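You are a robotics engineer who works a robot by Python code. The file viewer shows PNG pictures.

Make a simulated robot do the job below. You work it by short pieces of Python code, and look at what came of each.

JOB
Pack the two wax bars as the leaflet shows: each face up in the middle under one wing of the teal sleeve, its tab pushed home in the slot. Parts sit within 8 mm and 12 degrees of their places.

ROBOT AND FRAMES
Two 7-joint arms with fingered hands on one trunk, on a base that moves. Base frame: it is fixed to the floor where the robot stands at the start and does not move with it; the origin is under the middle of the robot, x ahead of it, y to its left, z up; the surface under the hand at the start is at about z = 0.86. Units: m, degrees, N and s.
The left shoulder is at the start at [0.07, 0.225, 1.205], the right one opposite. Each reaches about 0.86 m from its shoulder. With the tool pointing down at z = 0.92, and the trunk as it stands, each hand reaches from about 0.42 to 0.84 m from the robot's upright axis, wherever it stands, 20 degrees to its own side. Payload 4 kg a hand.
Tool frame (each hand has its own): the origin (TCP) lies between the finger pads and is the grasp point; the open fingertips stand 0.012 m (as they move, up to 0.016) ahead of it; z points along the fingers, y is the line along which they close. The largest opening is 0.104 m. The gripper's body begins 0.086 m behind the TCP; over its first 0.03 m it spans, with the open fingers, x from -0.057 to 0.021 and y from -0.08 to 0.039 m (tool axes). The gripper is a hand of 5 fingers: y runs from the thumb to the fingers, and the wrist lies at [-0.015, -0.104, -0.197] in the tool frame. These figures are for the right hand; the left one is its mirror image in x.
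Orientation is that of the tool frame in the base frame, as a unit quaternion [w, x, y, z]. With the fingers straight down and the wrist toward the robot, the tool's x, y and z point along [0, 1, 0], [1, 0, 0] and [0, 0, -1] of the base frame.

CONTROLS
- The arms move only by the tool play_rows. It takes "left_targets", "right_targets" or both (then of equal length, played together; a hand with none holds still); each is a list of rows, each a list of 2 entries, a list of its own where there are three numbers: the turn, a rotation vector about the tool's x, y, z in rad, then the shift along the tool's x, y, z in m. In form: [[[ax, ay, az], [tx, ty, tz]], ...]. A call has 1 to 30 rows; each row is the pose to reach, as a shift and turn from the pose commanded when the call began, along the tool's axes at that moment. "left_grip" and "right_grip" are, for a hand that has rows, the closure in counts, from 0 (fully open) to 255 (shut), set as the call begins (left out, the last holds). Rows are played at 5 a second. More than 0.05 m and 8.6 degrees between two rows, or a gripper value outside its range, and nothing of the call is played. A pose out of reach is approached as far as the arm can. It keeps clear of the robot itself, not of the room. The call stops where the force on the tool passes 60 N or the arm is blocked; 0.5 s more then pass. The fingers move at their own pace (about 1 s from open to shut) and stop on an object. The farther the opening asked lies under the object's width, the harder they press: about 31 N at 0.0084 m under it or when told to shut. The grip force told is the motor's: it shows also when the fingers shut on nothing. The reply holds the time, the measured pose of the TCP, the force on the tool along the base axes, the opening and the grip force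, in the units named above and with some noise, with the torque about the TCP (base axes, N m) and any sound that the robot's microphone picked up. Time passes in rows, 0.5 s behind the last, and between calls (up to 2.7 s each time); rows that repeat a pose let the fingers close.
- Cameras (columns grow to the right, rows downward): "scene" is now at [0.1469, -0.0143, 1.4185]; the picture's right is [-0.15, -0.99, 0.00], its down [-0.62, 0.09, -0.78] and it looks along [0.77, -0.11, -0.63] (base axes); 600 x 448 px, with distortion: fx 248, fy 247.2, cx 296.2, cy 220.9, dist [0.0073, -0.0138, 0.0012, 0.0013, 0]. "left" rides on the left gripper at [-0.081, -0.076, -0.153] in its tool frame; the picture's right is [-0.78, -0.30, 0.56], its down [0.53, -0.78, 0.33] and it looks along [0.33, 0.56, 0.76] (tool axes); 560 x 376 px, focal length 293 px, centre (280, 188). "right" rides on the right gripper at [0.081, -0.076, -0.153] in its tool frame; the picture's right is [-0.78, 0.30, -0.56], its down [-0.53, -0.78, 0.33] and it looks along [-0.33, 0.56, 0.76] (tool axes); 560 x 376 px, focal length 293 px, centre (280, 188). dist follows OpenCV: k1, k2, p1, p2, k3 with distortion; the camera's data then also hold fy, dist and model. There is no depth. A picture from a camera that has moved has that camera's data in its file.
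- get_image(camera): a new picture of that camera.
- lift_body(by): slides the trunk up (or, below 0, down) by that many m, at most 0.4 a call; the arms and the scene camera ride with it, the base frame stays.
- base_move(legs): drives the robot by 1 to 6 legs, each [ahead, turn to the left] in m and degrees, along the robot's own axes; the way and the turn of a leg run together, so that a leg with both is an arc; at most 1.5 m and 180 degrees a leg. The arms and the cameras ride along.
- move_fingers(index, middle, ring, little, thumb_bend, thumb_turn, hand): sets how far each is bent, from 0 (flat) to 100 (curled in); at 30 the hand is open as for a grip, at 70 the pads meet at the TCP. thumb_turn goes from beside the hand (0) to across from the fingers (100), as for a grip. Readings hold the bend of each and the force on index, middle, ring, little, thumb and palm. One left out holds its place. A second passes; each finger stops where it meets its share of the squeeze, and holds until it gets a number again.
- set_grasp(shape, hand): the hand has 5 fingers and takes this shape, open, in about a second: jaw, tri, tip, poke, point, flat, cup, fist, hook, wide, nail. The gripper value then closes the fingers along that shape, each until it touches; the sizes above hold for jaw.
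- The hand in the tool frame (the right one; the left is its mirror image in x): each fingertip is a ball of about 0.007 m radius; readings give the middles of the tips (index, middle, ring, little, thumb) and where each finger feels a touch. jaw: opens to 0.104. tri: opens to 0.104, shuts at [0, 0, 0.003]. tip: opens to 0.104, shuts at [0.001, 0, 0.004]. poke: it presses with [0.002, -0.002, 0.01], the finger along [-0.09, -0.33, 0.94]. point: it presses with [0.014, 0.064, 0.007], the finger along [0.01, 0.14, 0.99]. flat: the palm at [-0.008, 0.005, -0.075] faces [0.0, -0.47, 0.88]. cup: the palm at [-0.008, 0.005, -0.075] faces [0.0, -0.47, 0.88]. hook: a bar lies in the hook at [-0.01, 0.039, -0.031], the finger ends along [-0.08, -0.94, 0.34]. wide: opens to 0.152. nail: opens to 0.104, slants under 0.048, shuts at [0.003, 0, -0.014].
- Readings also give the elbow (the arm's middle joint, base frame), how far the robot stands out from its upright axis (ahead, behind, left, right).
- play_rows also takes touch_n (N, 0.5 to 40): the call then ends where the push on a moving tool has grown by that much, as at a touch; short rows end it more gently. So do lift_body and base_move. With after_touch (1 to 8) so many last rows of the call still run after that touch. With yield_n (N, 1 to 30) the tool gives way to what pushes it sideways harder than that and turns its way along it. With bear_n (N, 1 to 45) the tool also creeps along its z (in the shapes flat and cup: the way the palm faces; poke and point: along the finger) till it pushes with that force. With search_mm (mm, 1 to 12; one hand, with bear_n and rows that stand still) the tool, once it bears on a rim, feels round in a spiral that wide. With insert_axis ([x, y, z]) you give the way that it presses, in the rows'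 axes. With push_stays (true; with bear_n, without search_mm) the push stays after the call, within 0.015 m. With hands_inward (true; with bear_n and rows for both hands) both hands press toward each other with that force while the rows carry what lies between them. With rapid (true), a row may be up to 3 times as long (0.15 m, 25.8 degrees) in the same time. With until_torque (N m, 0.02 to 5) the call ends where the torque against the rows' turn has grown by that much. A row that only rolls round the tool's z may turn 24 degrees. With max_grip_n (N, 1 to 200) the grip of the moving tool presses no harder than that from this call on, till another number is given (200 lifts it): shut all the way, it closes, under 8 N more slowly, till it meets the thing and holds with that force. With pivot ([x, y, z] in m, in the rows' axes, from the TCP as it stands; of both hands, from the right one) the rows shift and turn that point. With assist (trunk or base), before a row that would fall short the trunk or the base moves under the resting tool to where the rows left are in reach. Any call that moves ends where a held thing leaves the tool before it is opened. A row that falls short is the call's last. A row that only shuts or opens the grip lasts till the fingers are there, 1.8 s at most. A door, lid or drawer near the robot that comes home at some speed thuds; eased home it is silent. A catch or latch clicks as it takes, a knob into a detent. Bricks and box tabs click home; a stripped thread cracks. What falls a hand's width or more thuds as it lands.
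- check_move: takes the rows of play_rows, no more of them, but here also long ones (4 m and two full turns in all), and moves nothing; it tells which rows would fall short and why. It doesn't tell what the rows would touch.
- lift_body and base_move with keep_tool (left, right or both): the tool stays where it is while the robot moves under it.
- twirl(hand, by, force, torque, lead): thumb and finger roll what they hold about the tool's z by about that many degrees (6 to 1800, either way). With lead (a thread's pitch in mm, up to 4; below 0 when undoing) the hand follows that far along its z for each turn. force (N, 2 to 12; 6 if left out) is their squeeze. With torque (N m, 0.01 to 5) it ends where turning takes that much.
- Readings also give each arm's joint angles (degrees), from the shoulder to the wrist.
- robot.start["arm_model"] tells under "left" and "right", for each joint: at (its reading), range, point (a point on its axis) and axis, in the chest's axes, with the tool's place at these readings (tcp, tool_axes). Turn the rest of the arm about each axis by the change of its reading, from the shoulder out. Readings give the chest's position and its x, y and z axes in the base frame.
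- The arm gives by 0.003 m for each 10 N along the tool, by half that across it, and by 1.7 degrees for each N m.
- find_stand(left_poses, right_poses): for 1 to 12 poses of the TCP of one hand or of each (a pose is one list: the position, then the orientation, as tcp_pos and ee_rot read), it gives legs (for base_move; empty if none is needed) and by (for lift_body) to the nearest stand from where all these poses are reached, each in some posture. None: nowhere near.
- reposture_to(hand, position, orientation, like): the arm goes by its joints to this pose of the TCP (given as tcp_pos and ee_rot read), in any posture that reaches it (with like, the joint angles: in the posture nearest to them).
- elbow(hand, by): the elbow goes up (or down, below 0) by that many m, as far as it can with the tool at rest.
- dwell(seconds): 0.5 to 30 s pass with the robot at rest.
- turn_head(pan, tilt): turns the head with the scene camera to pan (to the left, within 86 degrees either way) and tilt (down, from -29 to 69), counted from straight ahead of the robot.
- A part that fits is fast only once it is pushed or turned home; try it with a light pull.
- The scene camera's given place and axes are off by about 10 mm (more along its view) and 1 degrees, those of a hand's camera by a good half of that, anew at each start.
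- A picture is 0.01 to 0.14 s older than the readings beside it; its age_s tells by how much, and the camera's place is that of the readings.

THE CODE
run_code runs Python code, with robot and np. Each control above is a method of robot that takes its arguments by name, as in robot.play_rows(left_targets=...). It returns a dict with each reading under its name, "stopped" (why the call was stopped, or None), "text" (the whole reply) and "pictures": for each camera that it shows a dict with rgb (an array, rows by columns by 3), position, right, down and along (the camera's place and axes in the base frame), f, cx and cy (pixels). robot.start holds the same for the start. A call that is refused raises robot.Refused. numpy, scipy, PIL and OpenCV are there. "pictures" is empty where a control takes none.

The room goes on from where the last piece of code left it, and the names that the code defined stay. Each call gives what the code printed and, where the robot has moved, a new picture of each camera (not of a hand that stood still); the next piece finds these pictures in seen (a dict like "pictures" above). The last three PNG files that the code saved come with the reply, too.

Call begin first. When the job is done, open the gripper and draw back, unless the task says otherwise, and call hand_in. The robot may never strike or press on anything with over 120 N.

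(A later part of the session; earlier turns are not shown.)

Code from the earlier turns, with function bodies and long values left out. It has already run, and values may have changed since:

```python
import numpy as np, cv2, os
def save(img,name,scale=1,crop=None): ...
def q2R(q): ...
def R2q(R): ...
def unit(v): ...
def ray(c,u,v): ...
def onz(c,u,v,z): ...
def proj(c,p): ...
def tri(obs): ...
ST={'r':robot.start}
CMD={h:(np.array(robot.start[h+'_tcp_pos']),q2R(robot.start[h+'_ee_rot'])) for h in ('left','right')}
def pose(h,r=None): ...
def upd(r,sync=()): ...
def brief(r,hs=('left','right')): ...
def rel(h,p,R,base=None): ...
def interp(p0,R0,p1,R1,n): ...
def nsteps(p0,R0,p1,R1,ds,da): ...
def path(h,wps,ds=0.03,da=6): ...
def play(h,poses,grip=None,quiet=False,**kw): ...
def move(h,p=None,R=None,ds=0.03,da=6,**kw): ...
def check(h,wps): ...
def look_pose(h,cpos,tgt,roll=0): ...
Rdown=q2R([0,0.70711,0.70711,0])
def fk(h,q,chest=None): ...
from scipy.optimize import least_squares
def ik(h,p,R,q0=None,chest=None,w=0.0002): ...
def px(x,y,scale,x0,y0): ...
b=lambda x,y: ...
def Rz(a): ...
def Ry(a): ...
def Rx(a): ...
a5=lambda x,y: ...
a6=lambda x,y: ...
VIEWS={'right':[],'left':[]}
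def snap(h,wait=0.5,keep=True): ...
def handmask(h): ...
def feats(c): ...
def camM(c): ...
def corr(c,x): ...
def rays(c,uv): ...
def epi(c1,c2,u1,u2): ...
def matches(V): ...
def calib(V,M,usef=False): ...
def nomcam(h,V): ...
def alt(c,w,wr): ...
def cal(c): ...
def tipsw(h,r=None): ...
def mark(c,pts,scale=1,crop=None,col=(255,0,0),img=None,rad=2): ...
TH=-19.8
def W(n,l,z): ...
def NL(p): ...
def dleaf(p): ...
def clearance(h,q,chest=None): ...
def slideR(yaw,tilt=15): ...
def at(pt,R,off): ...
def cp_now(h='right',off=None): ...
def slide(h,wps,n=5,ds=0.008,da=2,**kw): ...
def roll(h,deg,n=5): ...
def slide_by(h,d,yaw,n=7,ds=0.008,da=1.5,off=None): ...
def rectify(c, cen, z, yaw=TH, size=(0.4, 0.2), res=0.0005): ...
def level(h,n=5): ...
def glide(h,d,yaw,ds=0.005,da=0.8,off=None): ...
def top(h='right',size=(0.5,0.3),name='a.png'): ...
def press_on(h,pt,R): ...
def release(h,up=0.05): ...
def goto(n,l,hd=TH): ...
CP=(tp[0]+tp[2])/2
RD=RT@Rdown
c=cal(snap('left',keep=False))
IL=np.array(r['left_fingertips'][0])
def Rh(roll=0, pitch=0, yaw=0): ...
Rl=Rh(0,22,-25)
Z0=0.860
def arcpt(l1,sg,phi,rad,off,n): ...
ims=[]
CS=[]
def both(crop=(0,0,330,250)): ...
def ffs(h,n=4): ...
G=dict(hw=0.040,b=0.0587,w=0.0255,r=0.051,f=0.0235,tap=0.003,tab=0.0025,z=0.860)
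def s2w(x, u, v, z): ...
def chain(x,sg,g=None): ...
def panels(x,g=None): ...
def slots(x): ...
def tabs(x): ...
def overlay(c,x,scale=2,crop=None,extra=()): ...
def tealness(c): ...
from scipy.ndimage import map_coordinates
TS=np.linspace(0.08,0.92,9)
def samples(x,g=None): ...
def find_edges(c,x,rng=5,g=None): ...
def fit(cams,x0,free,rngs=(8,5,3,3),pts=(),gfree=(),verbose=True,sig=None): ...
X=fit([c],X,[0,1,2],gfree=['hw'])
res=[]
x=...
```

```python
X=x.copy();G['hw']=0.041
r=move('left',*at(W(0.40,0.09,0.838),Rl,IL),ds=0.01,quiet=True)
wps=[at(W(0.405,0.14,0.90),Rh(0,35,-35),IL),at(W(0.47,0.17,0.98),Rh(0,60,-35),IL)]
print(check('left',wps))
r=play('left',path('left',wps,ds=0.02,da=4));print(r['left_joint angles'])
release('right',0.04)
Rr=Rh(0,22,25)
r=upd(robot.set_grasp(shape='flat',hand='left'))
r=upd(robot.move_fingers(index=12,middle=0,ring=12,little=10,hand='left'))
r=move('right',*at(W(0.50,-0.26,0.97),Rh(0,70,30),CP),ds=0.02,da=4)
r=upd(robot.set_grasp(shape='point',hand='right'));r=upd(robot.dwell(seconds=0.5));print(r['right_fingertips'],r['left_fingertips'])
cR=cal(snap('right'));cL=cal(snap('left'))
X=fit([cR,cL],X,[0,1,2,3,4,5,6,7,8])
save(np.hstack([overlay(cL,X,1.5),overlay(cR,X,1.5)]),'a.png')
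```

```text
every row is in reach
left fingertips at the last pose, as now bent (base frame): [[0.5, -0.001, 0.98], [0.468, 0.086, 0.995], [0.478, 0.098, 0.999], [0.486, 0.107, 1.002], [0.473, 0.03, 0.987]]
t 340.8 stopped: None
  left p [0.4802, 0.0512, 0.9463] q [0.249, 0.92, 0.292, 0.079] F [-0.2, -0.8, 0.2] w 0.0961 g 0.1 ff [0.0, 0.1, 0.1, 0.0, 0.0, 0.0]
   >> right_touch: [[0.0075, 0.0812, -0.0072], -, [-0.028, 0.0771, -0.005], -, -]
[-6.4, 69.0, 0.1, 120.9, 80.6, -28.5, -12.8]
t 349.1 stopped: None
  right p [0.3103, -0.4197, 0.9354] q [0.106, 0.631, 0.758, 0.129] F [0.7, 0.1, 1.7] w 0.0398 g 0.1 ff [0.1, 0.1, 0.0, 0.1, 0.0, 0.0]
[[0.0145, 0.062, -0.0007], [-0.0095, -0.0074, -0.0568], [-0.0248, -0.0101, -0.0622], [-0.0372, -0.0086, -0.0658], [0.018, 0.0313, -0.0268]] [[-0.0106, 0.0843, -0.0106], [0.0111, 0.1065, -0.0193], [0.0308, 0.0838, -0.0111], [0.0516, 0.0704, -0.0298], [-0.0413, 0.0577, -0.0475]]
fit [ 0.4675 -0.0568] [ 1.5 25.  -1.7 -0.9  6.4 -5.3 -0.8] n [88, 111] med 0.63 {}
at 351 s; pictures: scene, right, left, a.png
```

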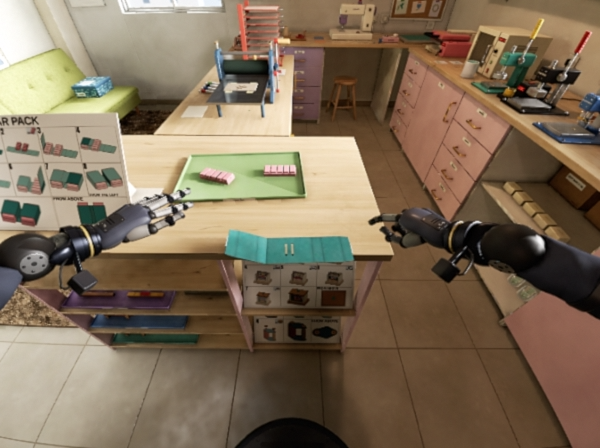

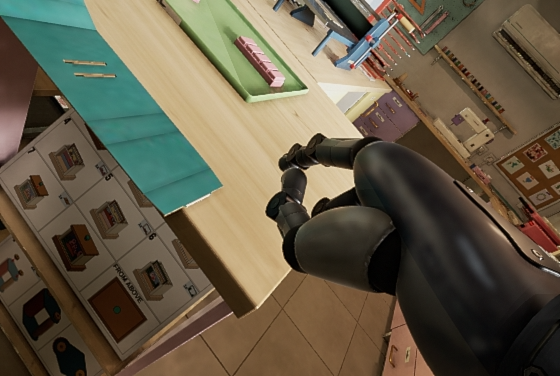

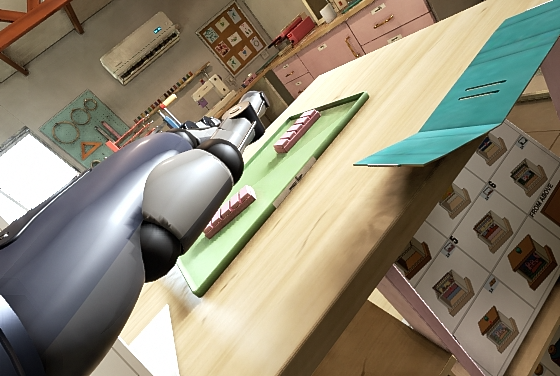

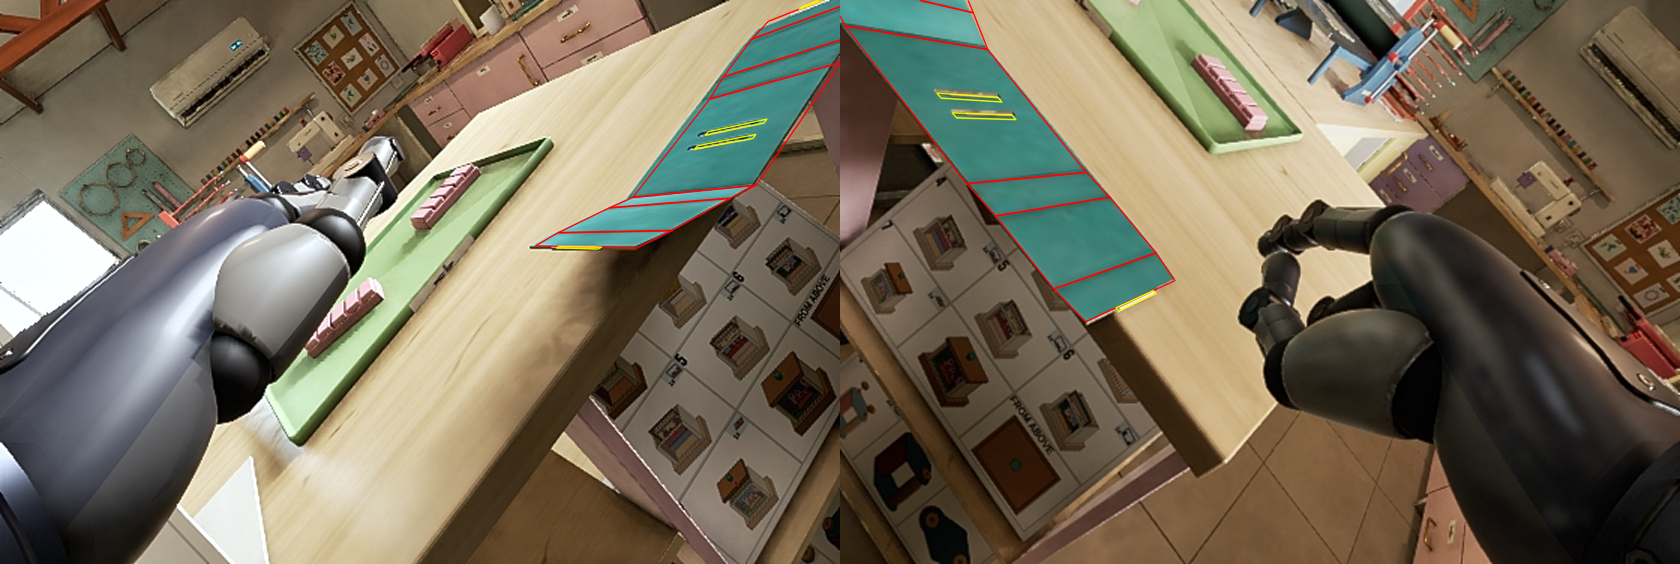

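```python
X[6:]=0;X=fit([cR,cL],X,[0,1,2,3,4,5],gfree=['z','hw'])
G['z']=0.8615;Z0=0.861
IR=np.array(ST['r']['right_fingertips'][0])
tp=np.array(ST['r']['left_fingertips']);CP=(tp[0]+tp[2])/2
def slideRL(yaw,tilt=10):
    R=Ry(-tilt)@Rdown
    d=R@(tp[2]-tp[0]); R=Rx(-np.degrees(np.arctan2(d[2],d[1])))@R
    return Rz(yaw)@R
Rs=slideRL(TH-15)
print((Rs@(tp-CP).T).T)
r=move('left',*at(W(0.485,-0.05,0.96),Rs,CP),ds=0.02,da=4,quiet=True)
r=play('left',[CMD['left']],max_grip_n=8,quiet=True)
press_on('left',W(0.483,-0.055,0),Rs)
p,R=CMD['left'];r=move('left',p+[0,0,-0.001],R)
wps=[at(W(0.405,-0.235,0.90),Rh(0,35,35),IR),at(W(0.40,-0.205,0.838),Rr,IR)]
print(check('right',wps+[at(W(0.44,-0.18,0.838),Rr,IR),at(W(0.44,-0.165,0.90),Rr,IR)]))
```

```text
fit [ 0.4652 -0.0565] [ 2.5 21.   3.  -4.   0.   0.   0. ] n [88, 107] med 0.45 {'z': np.float64(0.8637), 'hw': np.float64(0.0416)}
[[-0.0116 -0.0172  0.    ]
 [ 0.0176 -0.0109  0.0122]
 [ 0.0116  0.0172  0.    ]
 [ 0.01    0.0438  0.0159]
 [-0.0557 -0.0235  0.032 ]]
t 361.1 stopped: None
  left p [0.3643, -0.178, 0.8436] q [0.088, 0.882, 0.462, 0.039] F [1.4, -0.6, 4.7] w 0.0406 g 1.8 ff [1.8, 0.0, 2.9, 0.0, 0.0, 0.0]
   >> left_touch: [[-0.0098, 0.0785, -0.0036], -, [0.029, 0.0781, -0.0025], -, -]
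[14.0, 0.0, 16.0, 10.0, 74.0, 6.0] [[ 0.4214 -0.2286  0.8671]
 [ 0.4427 -0.1979  0.866 ]]
t 361.7 stopped: None
  left p [0.3633, -0.179, 0.8437] q [0.089, 0.882, 0.461, 0.039] F [0.8, 0.0, 5.2] w 0.0411 g 2.8 ff [2.4, 0.0, 3.0, 0.1, 0.0, 0.0]
   >> left_touch: [[-0.0079, 0.0784, -0.0029], -, [0.0306, 0.0788, -0.0035], -, -]
every row is in reach
right fingertips at the last pose, as now bent (base frame): [[0.359, -0.306, 0.899], [0.282, -0.337, 0.856], [0.277, -0.353, 0.856], [0.276, -0.365, 0.858], [0.322, -0.305, 0.88]]
at 362 s; pictures: scene, left
```

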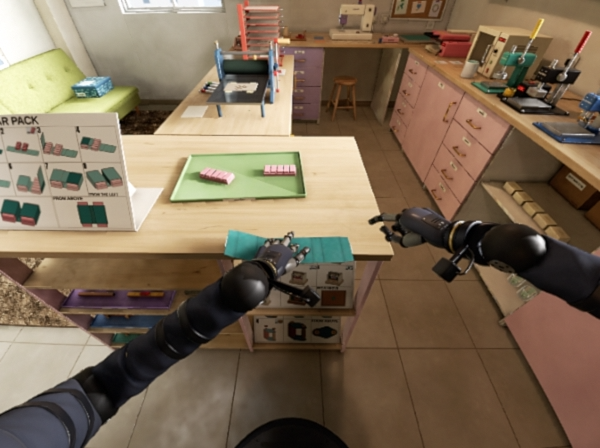

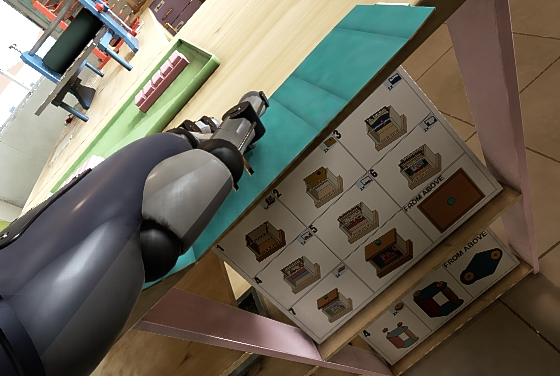

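```python
r=play('right',path('right',wps,ds=0.02,da=4));print(r['right_joint angles'],NL(tipsw('right')[0]))
r=move('right',*at(W(0.440,-0.179,0.842),Rr,IR),ds=0.005,touch_n=3)
CS=[]
if not r['stopped']:
  for a0,a1 in ((-8,20),(20,45),(45,0)):
    r=play('right',[at(arcpt(-0.1147,-1,a,0.063,0.009,0.441),Rr,IR) for a in np.linspace(a0,a1,12)[1:]],quiet=True)
    cR=cal(snap('right',keep=False));cL=cal(snap('left',keep=False));CS.append((cR,cL));print(a1,ffs('right',3),ST['r']['left_finger forces'],NL(tipsw('right')[0]))
res=[]
for cs,a in zip(CS,((18,6),(42,8),(22,3))):
    x=X.copy();x[6:8]=a;x=fit(cs[:2],x,[0,1,2,6,7,8]);res.append(np.hstack([overlay(cs[0],x,2,(0,0,400,280)),overlay(cs[1],x,2,(150,0,550,280))]))
save(np.vstack(res),'a.png')
```

```text
t 365.0 stopped: None
  right p [0.2858, -0.3451, 0.7788] q [0.37, 0.561, 0.614, 0.413] F [0.7, 1.0, -0.7] w 0.0959 g 0.1 ff [0.0, 0.0, 0.1, 0.1, 0.1, 0.0]
   >> left_touch: [[-0.0084, 0.0783, -0.003], -, [0.0307, 0.0778, -0.0029], -, -]
[-22.1, 9.8, -1.6, 97.9, -29.6, 36.5, 38.9] [ 0.4015 -0.2055  0.837 ]
t 367.5 stopped: None
  right p [0.3309, -0.3348, 0.7837] q [0.369, 0.561, 0.615, 0.413] F [0.6, 0.3, 0.6] w 0.0959 g 0.1 ff [0.0, 0.1, 0.0, 0.1, 0.0, 0.0]
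   >> left_touch: [[-0.0085, 0.0792, -0.0037], -, [0.0298, 0.0786, -0.0041], -, -]
20 [0.5333 0.0333 0.0333 0.0333 0.0333 0.    ] [1.2, 0.0, 1.4, 0.1, 0.0, 0.1] [ 0.4421 -0.1794  0.8718]
45 [0.4    0.0333 0.0333 0.0333 0.0333 0.0667] [0.4, 0.0, 2.0, 0.0, 0.0, 0.0] [ 0.4421 -0.1676  0.898 ]
0 [0.0333 0.0667 0.     0.     0.0333 0.0333] [0.2, 0.0, 2.1, 0.1, 0.0, 0.0] [ 0.4427 -0.1784  0.8493]
fit [ 0.4648 -0.0527] [  2.3  21.    3.   -4.   13.5   7.  -11.7] n [61, 50] med 0.35 {}
fit [ 0.4662 -0.0492] [ 3.4 21.   3.  -4.  21.9 25.4  2. ] n [85, 45] med 0.68 {}
fit [ 0.4644 -0.051 ] [ 4.3 21.   3.  -4.   9.2 11.6 -0.2] n [36, 50] med 0.52 {}
at 383 s; pictures: scene, right, left, a.png
```

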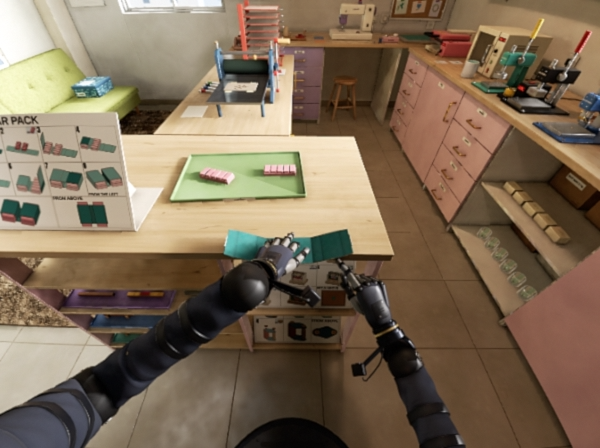

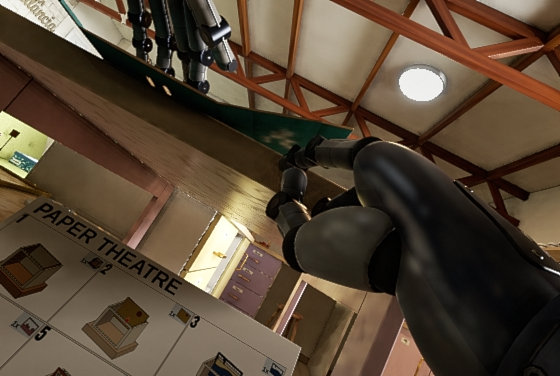

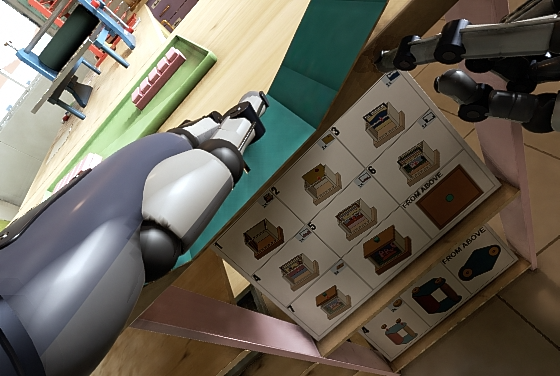

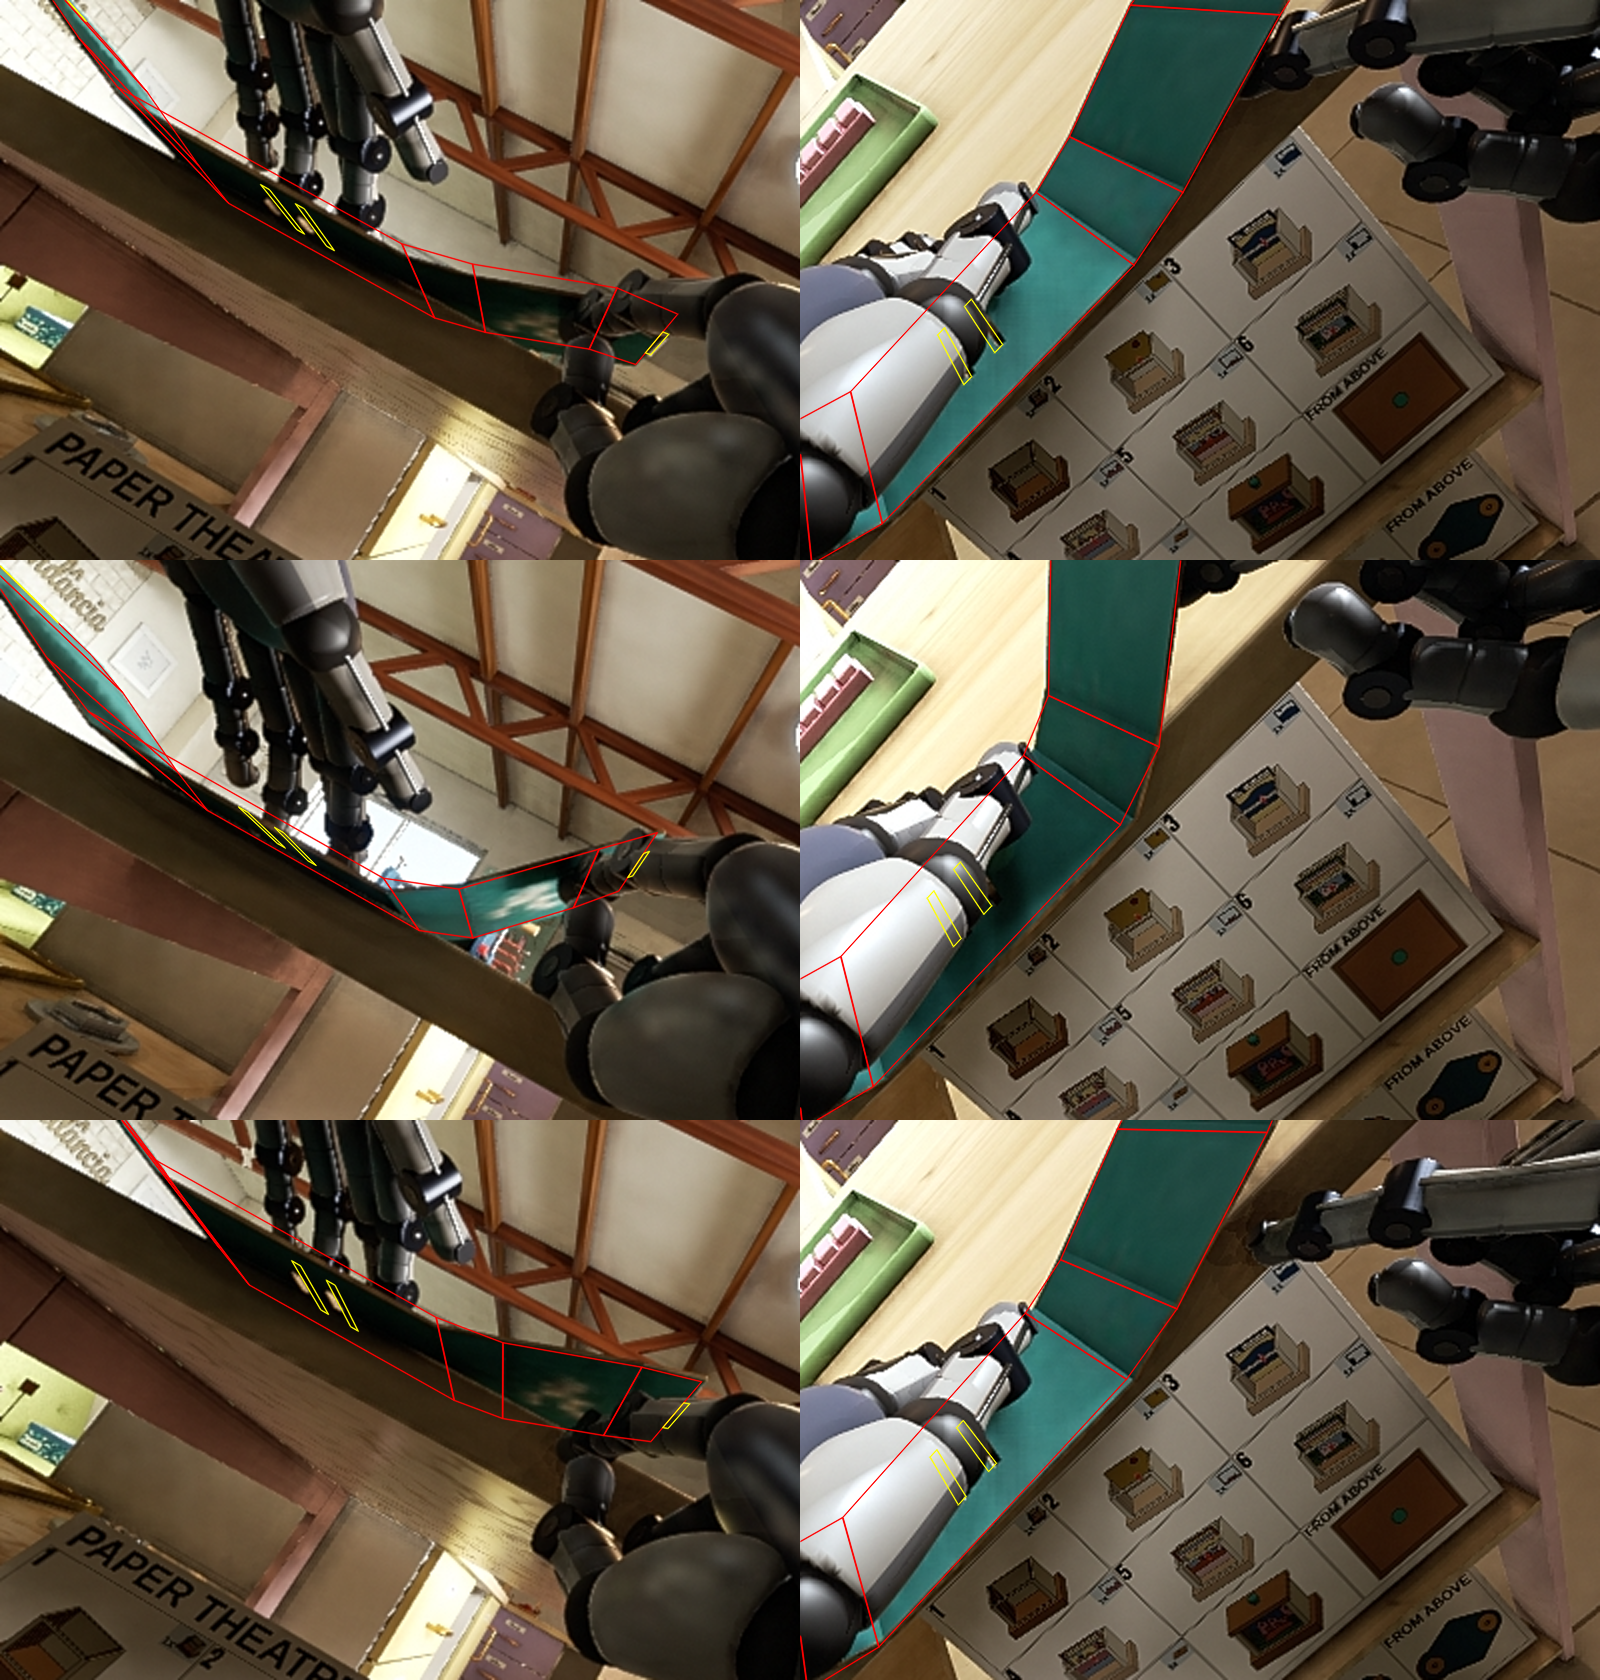

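```python
X=x.copy()
r=move('right',*at(W(0.40,-0.205,0.838),Rr,IR),ds=0.01,quiet=True)
wps=[at(W(0.405,-0.26,0.90),Rh(0,35,35),IR),at(W(0.48,-0.29,0.99),Rh(0,70,35),IR)]
print(check('right',wps))
r=play('right',path('right',wps,ds=0.02,da=4));print(r['right_joint angles'])
r=upd(robot.move_fingers(index=18,ring=18,hand='left'))
p,R=CMD['left'];r=move('left',p+[0,0,-0.0015],R)
r=glide('left',W(0.052,0,0),-3,ds=0.003)
cR=cal(snap('right'));cL=cal(snap('left'))
X[0]+=0.05;X[2]=0;X[6:9]=(18,3,0);X=fit([cR],X,[0,1,2,6,7],rngs=(12,8,5,3))
save(np.hstack([overlay(cL,X,1.5),overlay(cR,X,1.5)]),'a.png')
```

```text
every row is in reach
right fingertips at the last pose, as now bent (base frame): [[0.355, -0.438, 0.987], [0.28, -0.484, 1.018], [0.28, -0.499, 1.022], [0.283, -0.511, 1.025], [0.317, -0.444, 1.003]]
t 388.4 stopped: None
  right p [0.3019, -0.4671, 0.9647] q [0.098, 0.596, 0.785, 0.14] F [-0.8, 0.3, -0.2] w 0.0 g 0.1 ff [0.0, 0.0, 0.0, 0.1, 0.0, 0.0]
   >> left_touch: [-, -, [0.0323, 0.079, -0.0071], -, -]
[80.7, 82.6, -89.5, 119.8, 81.7, -26.4, 4.3]
t 390.2 stopped: None
  left p [0.3629, -0.1791, 0.842] q [0.09, 0.881, 0.462, 0.041] F [-1.4, 1.5, 6.3] w 0.0407 g 3.3 ff [2.3, 0.1, 4.3, 0.1, 0.1, 0.1]
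   >> left_touch: [[-0.0094, 0.0811, -0.0039], -, [0.0301, 0.0787, -0.0048], -, -]
t 394.3 stopped: None
  left p [0.414, -0.1939, 0.8401] q [0.091, 0.892, 0.44, 0.038] F [-2.1, -0.1, 5.4] w 0.04 g 2.9 ff [2.5, 0.0, 2.9, 0.0, 0.0, 0.1]
   >> left_touch: [[-0.01, 0.0797, -0.0059], -, [0.0302, 0.0804, -0.005], -, -]
[ 0.5352 -0.0557  0.8651] [14.0, 0.0, 15.0, 10.0, 74.0, 6.0] [29.1, 20.0, -47.5, 113.5, 8.6, -76.7, 37.9]
fit [ 0.5141 -0.0542] [-2.  21.   3.  -4.  17.3  3.2  0. ] n [77] med 0.49 {}
at 395 s; pictures: scene, right, left, a.png
```

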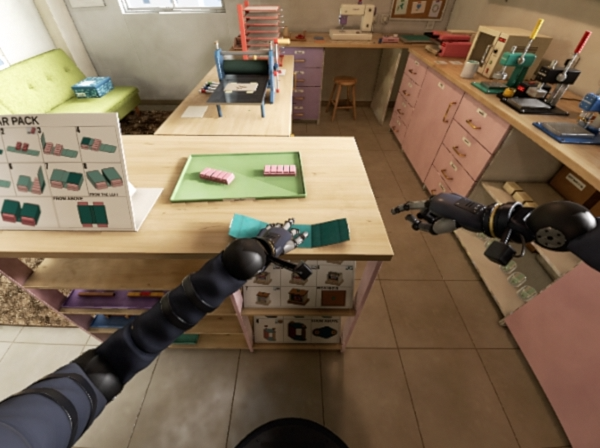

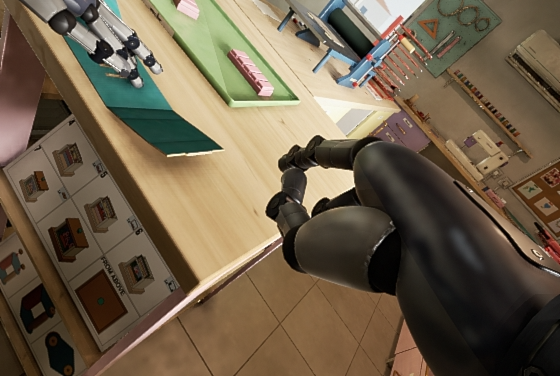

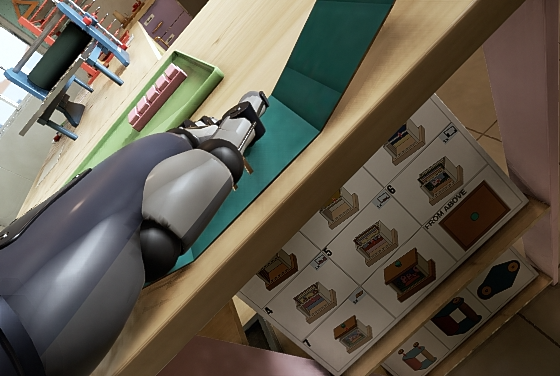

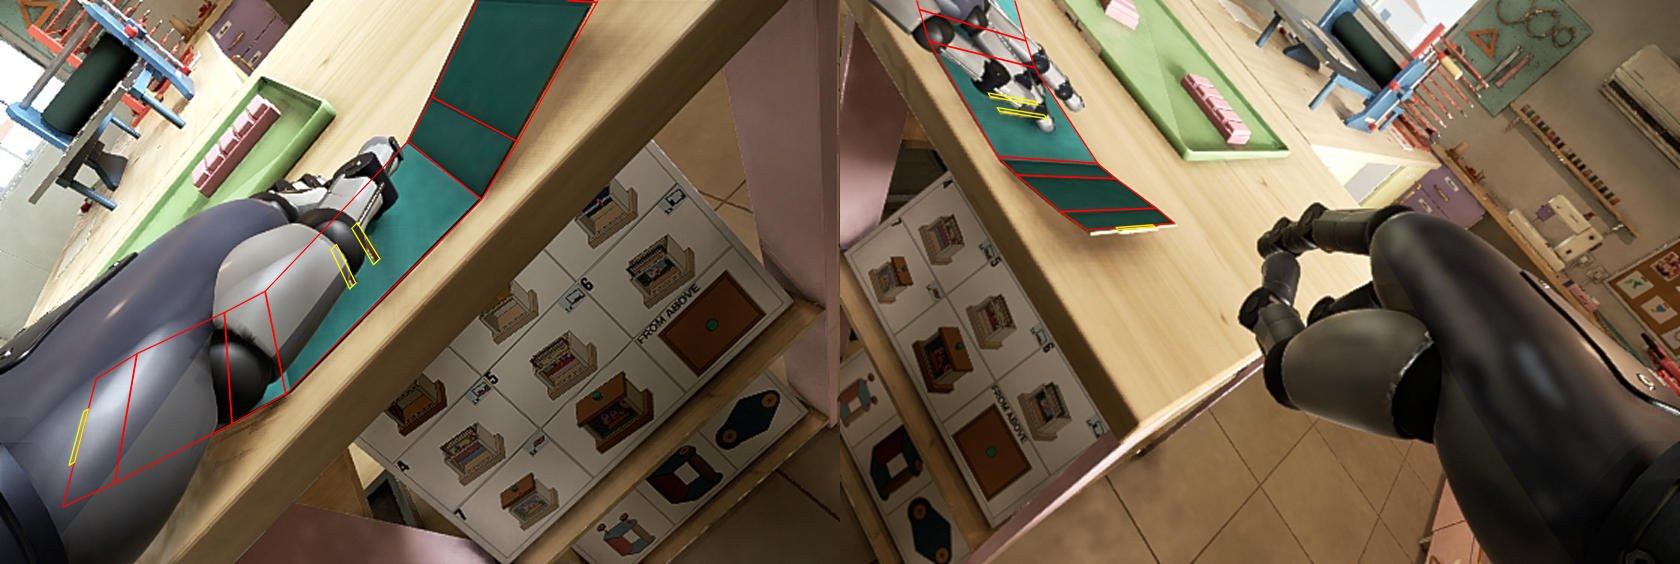

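```python
release('left',0.06)
r=move('left',W(0.50,0.17,1.02),Rz(-30)@RD,ds=0.025,da=4)
r=upd(robot.set_grasp(shape='jaw',hand='left'));r=upd(robot.set_grasp(shape='jaw',hand='right'))
VC=[cal(c) for c in VIEWS['right']]
save(VC[2]['rgb'],'a.png',6,(70,160,200,325))
save(VC[3]['rgb'],'b.png',7,(135,85,235,210))
save(VC[4]['rgb'],'c.png',6,(0,185,175,315))
```

```text
t 401.4 stopped: None
  left p [0.5288, -0.0087, 1.0202] q [-0.002, 0.939, 0.343, -0.002] F [-0.8, -0.2, 0.7] w 0.04 g 0.0 ff [0.0, 0.0, 0.0, 0.0, 0.1, 0.1]
at 403 s; pictures: scene, right, left, a.png, b.png, c.png
```

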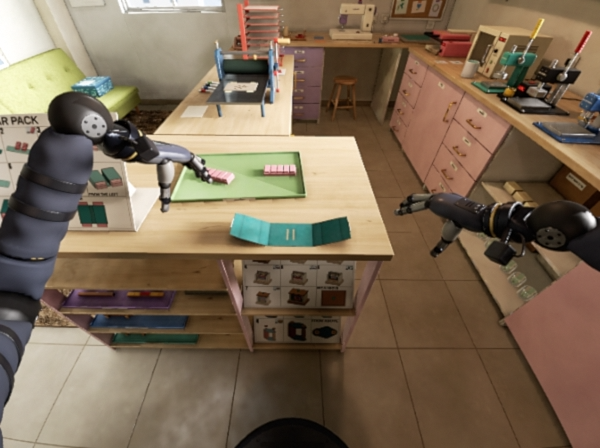

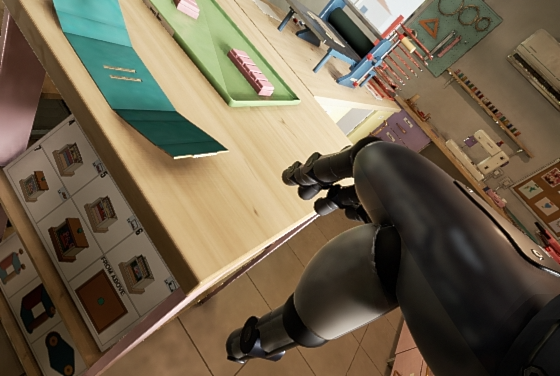

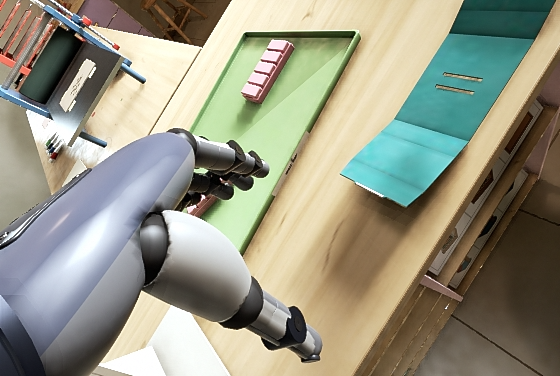

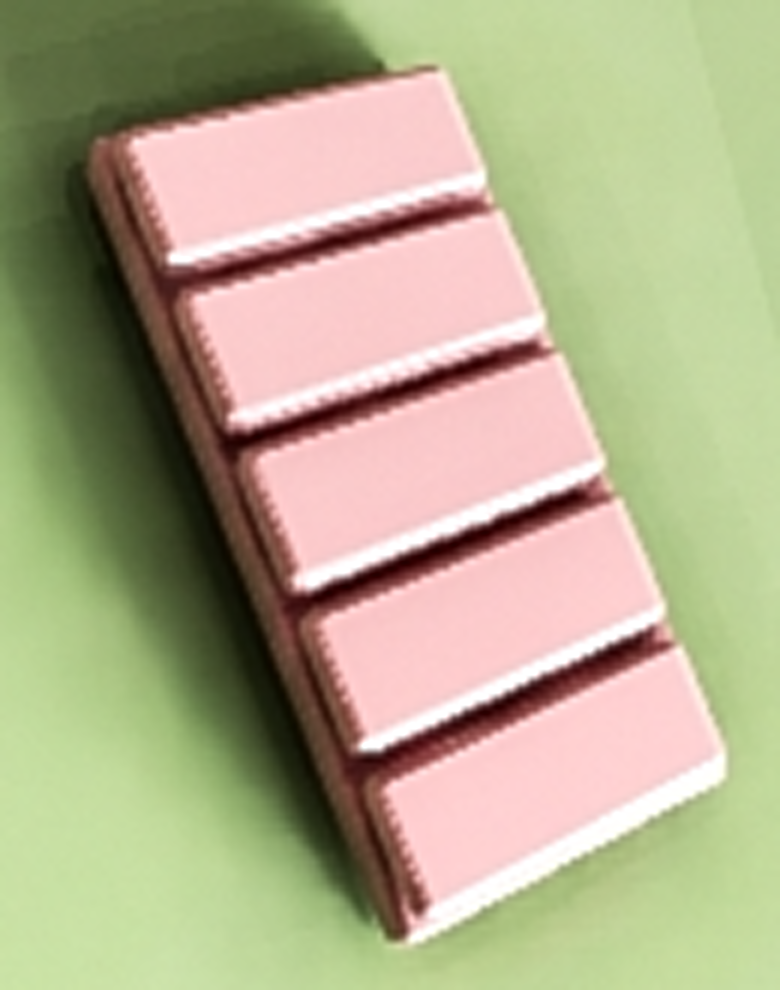

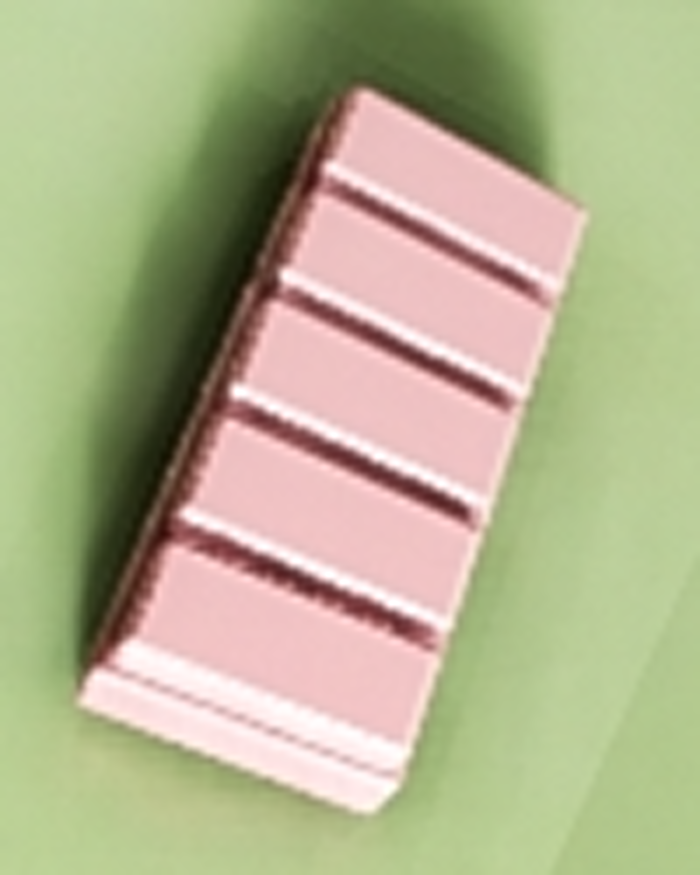

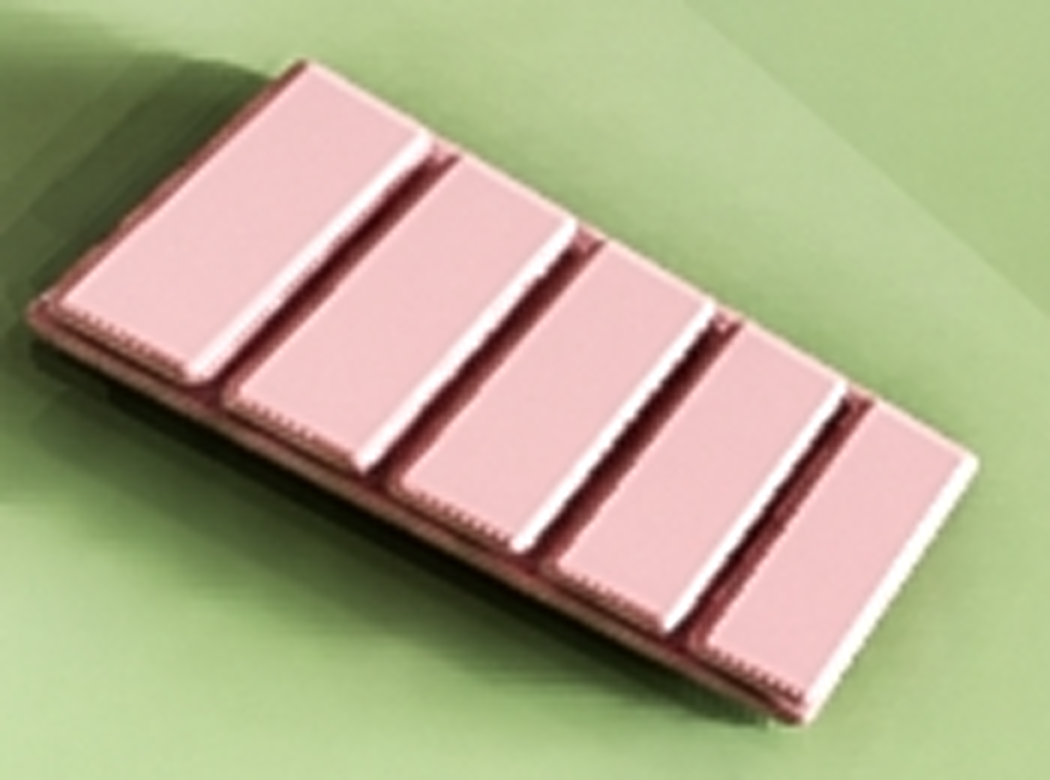

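```python
def pinkmask(c):
    f=c['rgb'].astype(np.float32);R_,G_,B_=f[...,0],f[...,1],f[...,2]
    pink=((R_-G_)>8)&((B_-G_)>-0.22*(R_-G_)-3)
    white=(B_>222)&(R_>=G_-2)&(B_>G_-14)
    m=(pink|white).astype(np.uint8)
    return cv2.morphologyEx(m,cv2.MORPH_CLOSE,np.ones((3,3),np.uint8))
B=dict(L=0.105,W=0.044,h=0.022,h1=0.012,i=0.0015)
def barverts(b,B_=None):
    B_=B_ or B;out=[]
    for zz,ins in ((0,0),(B_['h1'],0),(B_['h'],B_['i'])):
        for s,t_ in ((-1,-1),(-1,1),(1,1),(1,-1)): out.append([s*(B_['L']/2-ins),t_*(B_['W']/2-ins),zz])
    return np.array(out)@Rz(TH+b[3]).T+W(b[0],b[1],b[2])
def barquads(b):
    v=barverts(b);return [v[:4],v[4:8],v[8:]]
def hull(c,b,B_=None):
    uv=proj(c,barverts(b,B_));return uv[cv2.convexHull(uv.astype(np.float32),returnPoints=False)[:,0]]
def sdist(poly,pts):
    A=poly;D=np.roll(poly,-1,0)-A;nr=np.stack([D[:,1],-D[:,0]],1);nr/=np.linalg.norm(nr,axis=1,keepdims=True)
    if ((poly.mean(0)-A[0])@nr[0])>0: nr=-nr
    return ((pts[:,None]-A[None])*nr[None]).sum(2).max(1)
def barcontour(c,b,grow=10):
    m=pinkmask(c);reg=np.zeros_like(m);cv2.fillPoly(reg,[np.round(hull(c,b)).astype(np.int32)],1)
    m=m&cv2.dilate(reg,np.ones((2*grow+1,2*grow+1),np.uint8))
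    cs,_=cv2.findContours(m,cv2.RETR_EXTERNAL,cv2.CHAIN_APPROX_NONE);cs=[k for k in cs if len(k)>25]
    if not cs: return np.zeros((0,2))
    p=np.vstack(cs)[:,0].astype(float);H,Wd=m.shape
    return p[(p[:,0]>1)&(p[:,1]>1)&(p[:,0]<Wd-2)&(p[:,1]<H-2)]
def fitbar(cams,b0,free=(0,1,3),bfree=(),grows=(25,8,4)):
    b=np.array(b0,float);B_=dict(B);free=list(free);sc=np.array([.001,.001,.001,1.])[free]
    for grow in grows:
        Cn=[barcontour(c,b,grow) for c in cams]
        def un(y):
            bb=b.copy();bb[free]+=y[:len(free)]*sc;BB=dict(B_)
            for k,v in zip(bfree,y[len(free):]): BB[k]+=v*.001
            return bb,BB
        def f(y):
            bb,BB=un(y);res=[]
            for c,p in zip(cams,Cn):
                if len(p):
                    d=sdist(hull(c,bb,BB),p)+0.5;res.append(d)
            return np.r_[np.concatenate(res),y*0.05]
        s=least_squares(f,np.zeros(len(free)+len(bfree)),loss='cauchy',f_scale=max(0.7,grow/5));b,B_=un(s.x)
    print('bar',np.round(b,4),{k:round(B_[k],4) for k in bfree},[len(p) for p in Cn],round(float(np.median(np.abs(s.fun))),2))
    return b
p1=NL(onz(VC[2],138,243,0.882));e1=NL(onz(VC[2],117,178,0.882));print(p1,np.degrees(np.arctan2(*(e1-p1)[[1,0]])))
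p2=NL(onz(VC[5],205,228,0.882));e2=NL(onz(VC[5],162,190,0.882));print(p2,np.degrees(np.arctan2(*(e2-p2)[[1,0]])))
b1=fitbar([VC[i] for i in (2,3,4,6,7)],[p1[0],p1[1],0.862,np.degrees(np.arctan2(*(e1-p1)[[1,0]]))],free=(0,1,2,3),bfree=('L','W','h'))
b2=fitbar([VC[i] for i in (5,6,7,3)],[p2[0],p2[1],0.862,np.degrees(np.arctan2(*(e2-p2)[[1,0]]))],free=(0,1,2,3),bfree=('L','W','h'))
save(np.vstack([np.hstack([overlay(VC[i],X,2,(0,60,300,340),barquads(b1)+barquads(b2)) for i in ii]) for ii in ((2,3,4),(5,6,7))]),'a.png')
```

```text
[0.7661 0.1991 0.882 ] 67.38817593560618
[ 0.8026 -0.0097  0.882 ] 87.58600636439901
bar [ 0.7716  0.2012  0.8642 70.8978] {'L': np.float64(0.109), 'W': np.float64(0.0411), 'h': np.float64(0.0145)} [388, 243, 347, 251, 211] 0.57
bar [ 0.8073 -0.0129  0.8646 91.6223] {'L': np.float64(0.1087), 'W': np.float64(0.0408), 'h': np.float64(0.017)} [270, 166, 142, 312] 0.46
at 403 s; pictures: a.png
```

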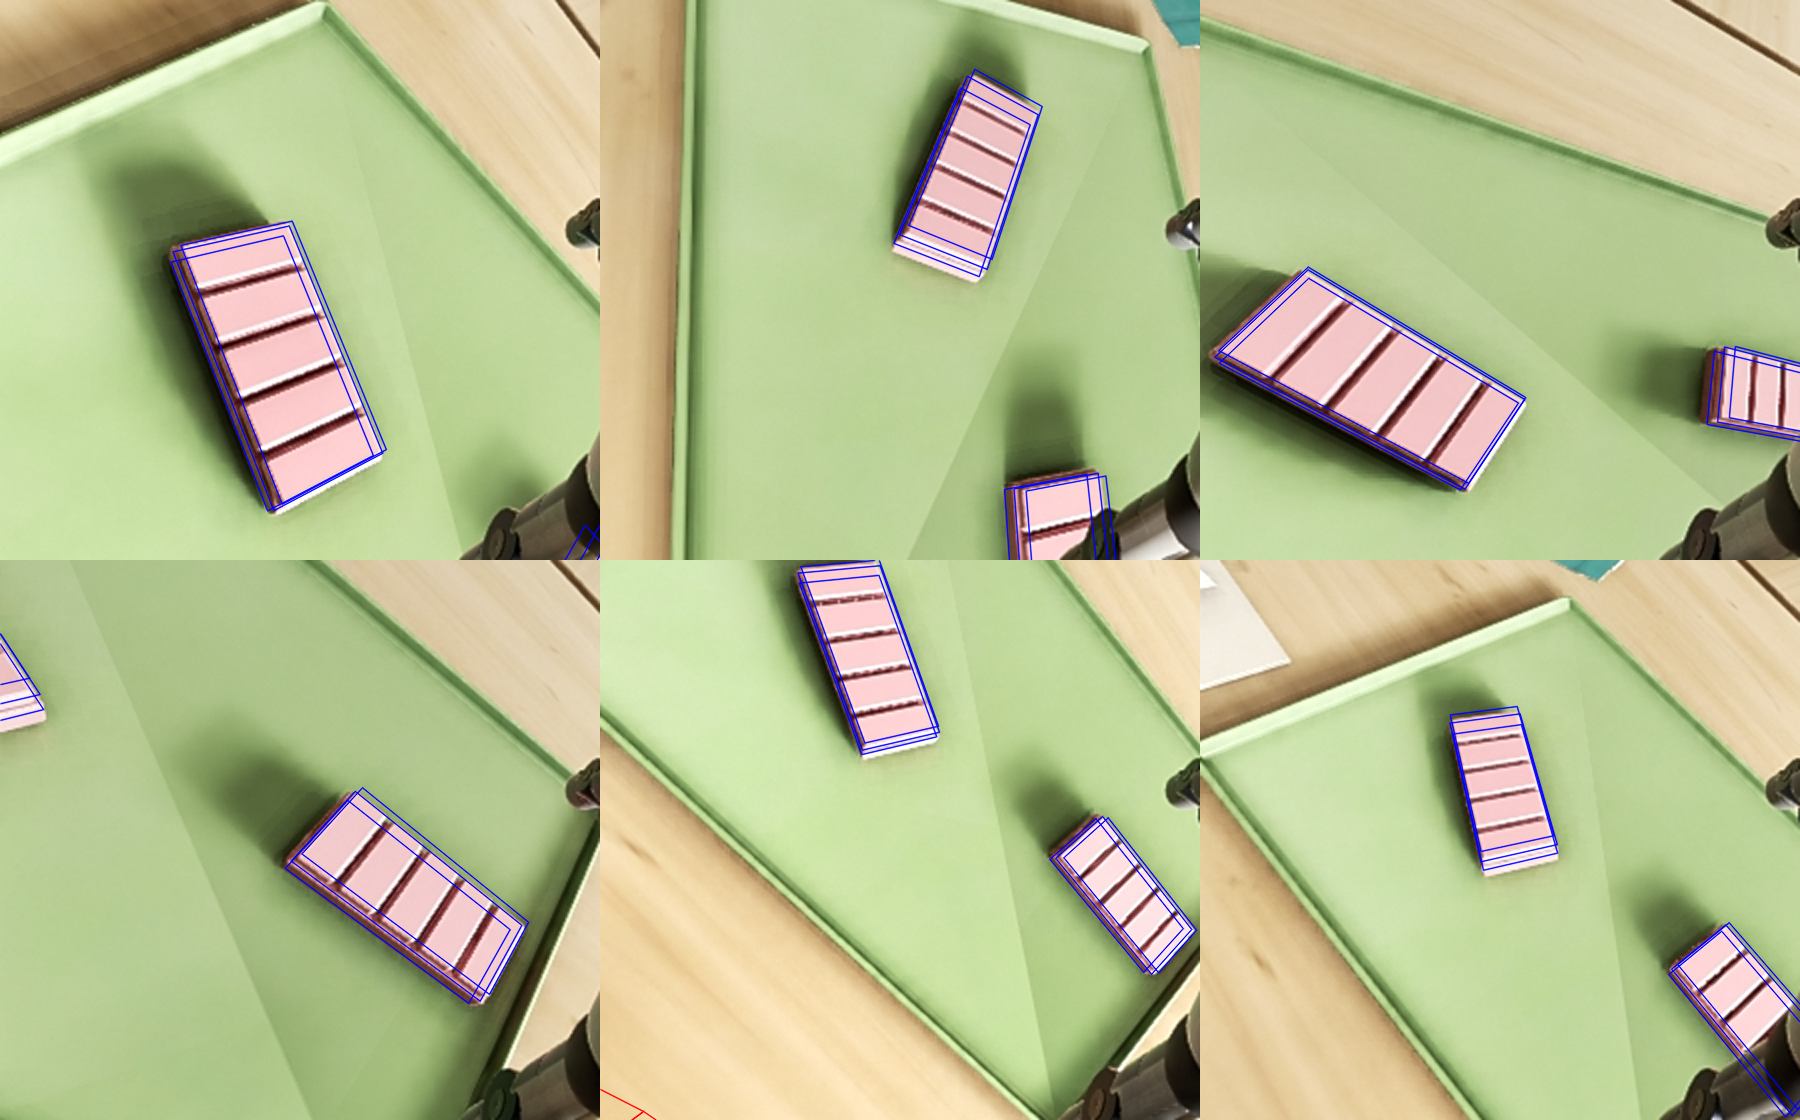

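```python
def pinkmask(c):
    f=c['rgb'].astype(np.float32);R_,G_,B_=f[...,0],f[...,1],f[...,2]
    pink=((R_-G_)>2)&((B_-G_)>-0.55*(R_-G_)-8)&((R_-G_)>0.08*R_)
    white=(B_>205)&(R_>=G_-5)&(B_>G_-26)
    m=(pink|white).astype(np.uint8)
    return cv2.morphologyEx(m,cv2.MORPH_CLOSE,np.ones((3,3),np.uint8))
B.update(L=0.11,W=0.043,h=0.021)
b1=fitbar([VC[i] for i in (2,3,4,6,7)],b1,free=(0,1,2,3),bfree=('L','W','h'),grows=(12,8,6))
b2=fitbar([VC[i] for i in (5,6,7,3)],b2,free=(0,1,2,3),bfree=('L','W','h'),grows=(12,8,6))
def showmask(c,b,crop,sc=3):
    img=overlay(c,X,sc,crop,barquads(b))
    for u,v in barcontour(c,b,6): cv2.circle(img,(int((u-crop[0]+.5)*sc),int((v-crop[1]+.5)*sc)),1,(0,0,0),-1)
    return img
save(np.hstack([showmask(VC[2],b1,(60,150,220,330)),showmask(VC[3],b1,(100,60,260,240)),showmask(VC[5],b2,(120,140,280,320))]),'a.png')
```

```text
bar [ 0.7713  0.2015  0.861  71.1969] {'L': np.float64(0.1104), 'W': np.float64(0.044), 'h': np.float64(0.019)} [364, 246, 336, 254, 215] 0.41
bar [ 0.8066 -0.012   0.8637 91.6343] {'L': np.float64(0.1087), 'W': np.float64(0.0413), 'h': np.float64(0.0202)} [273, 170, 374, 306] 0.64
at 403 s; pictures: a.png
```

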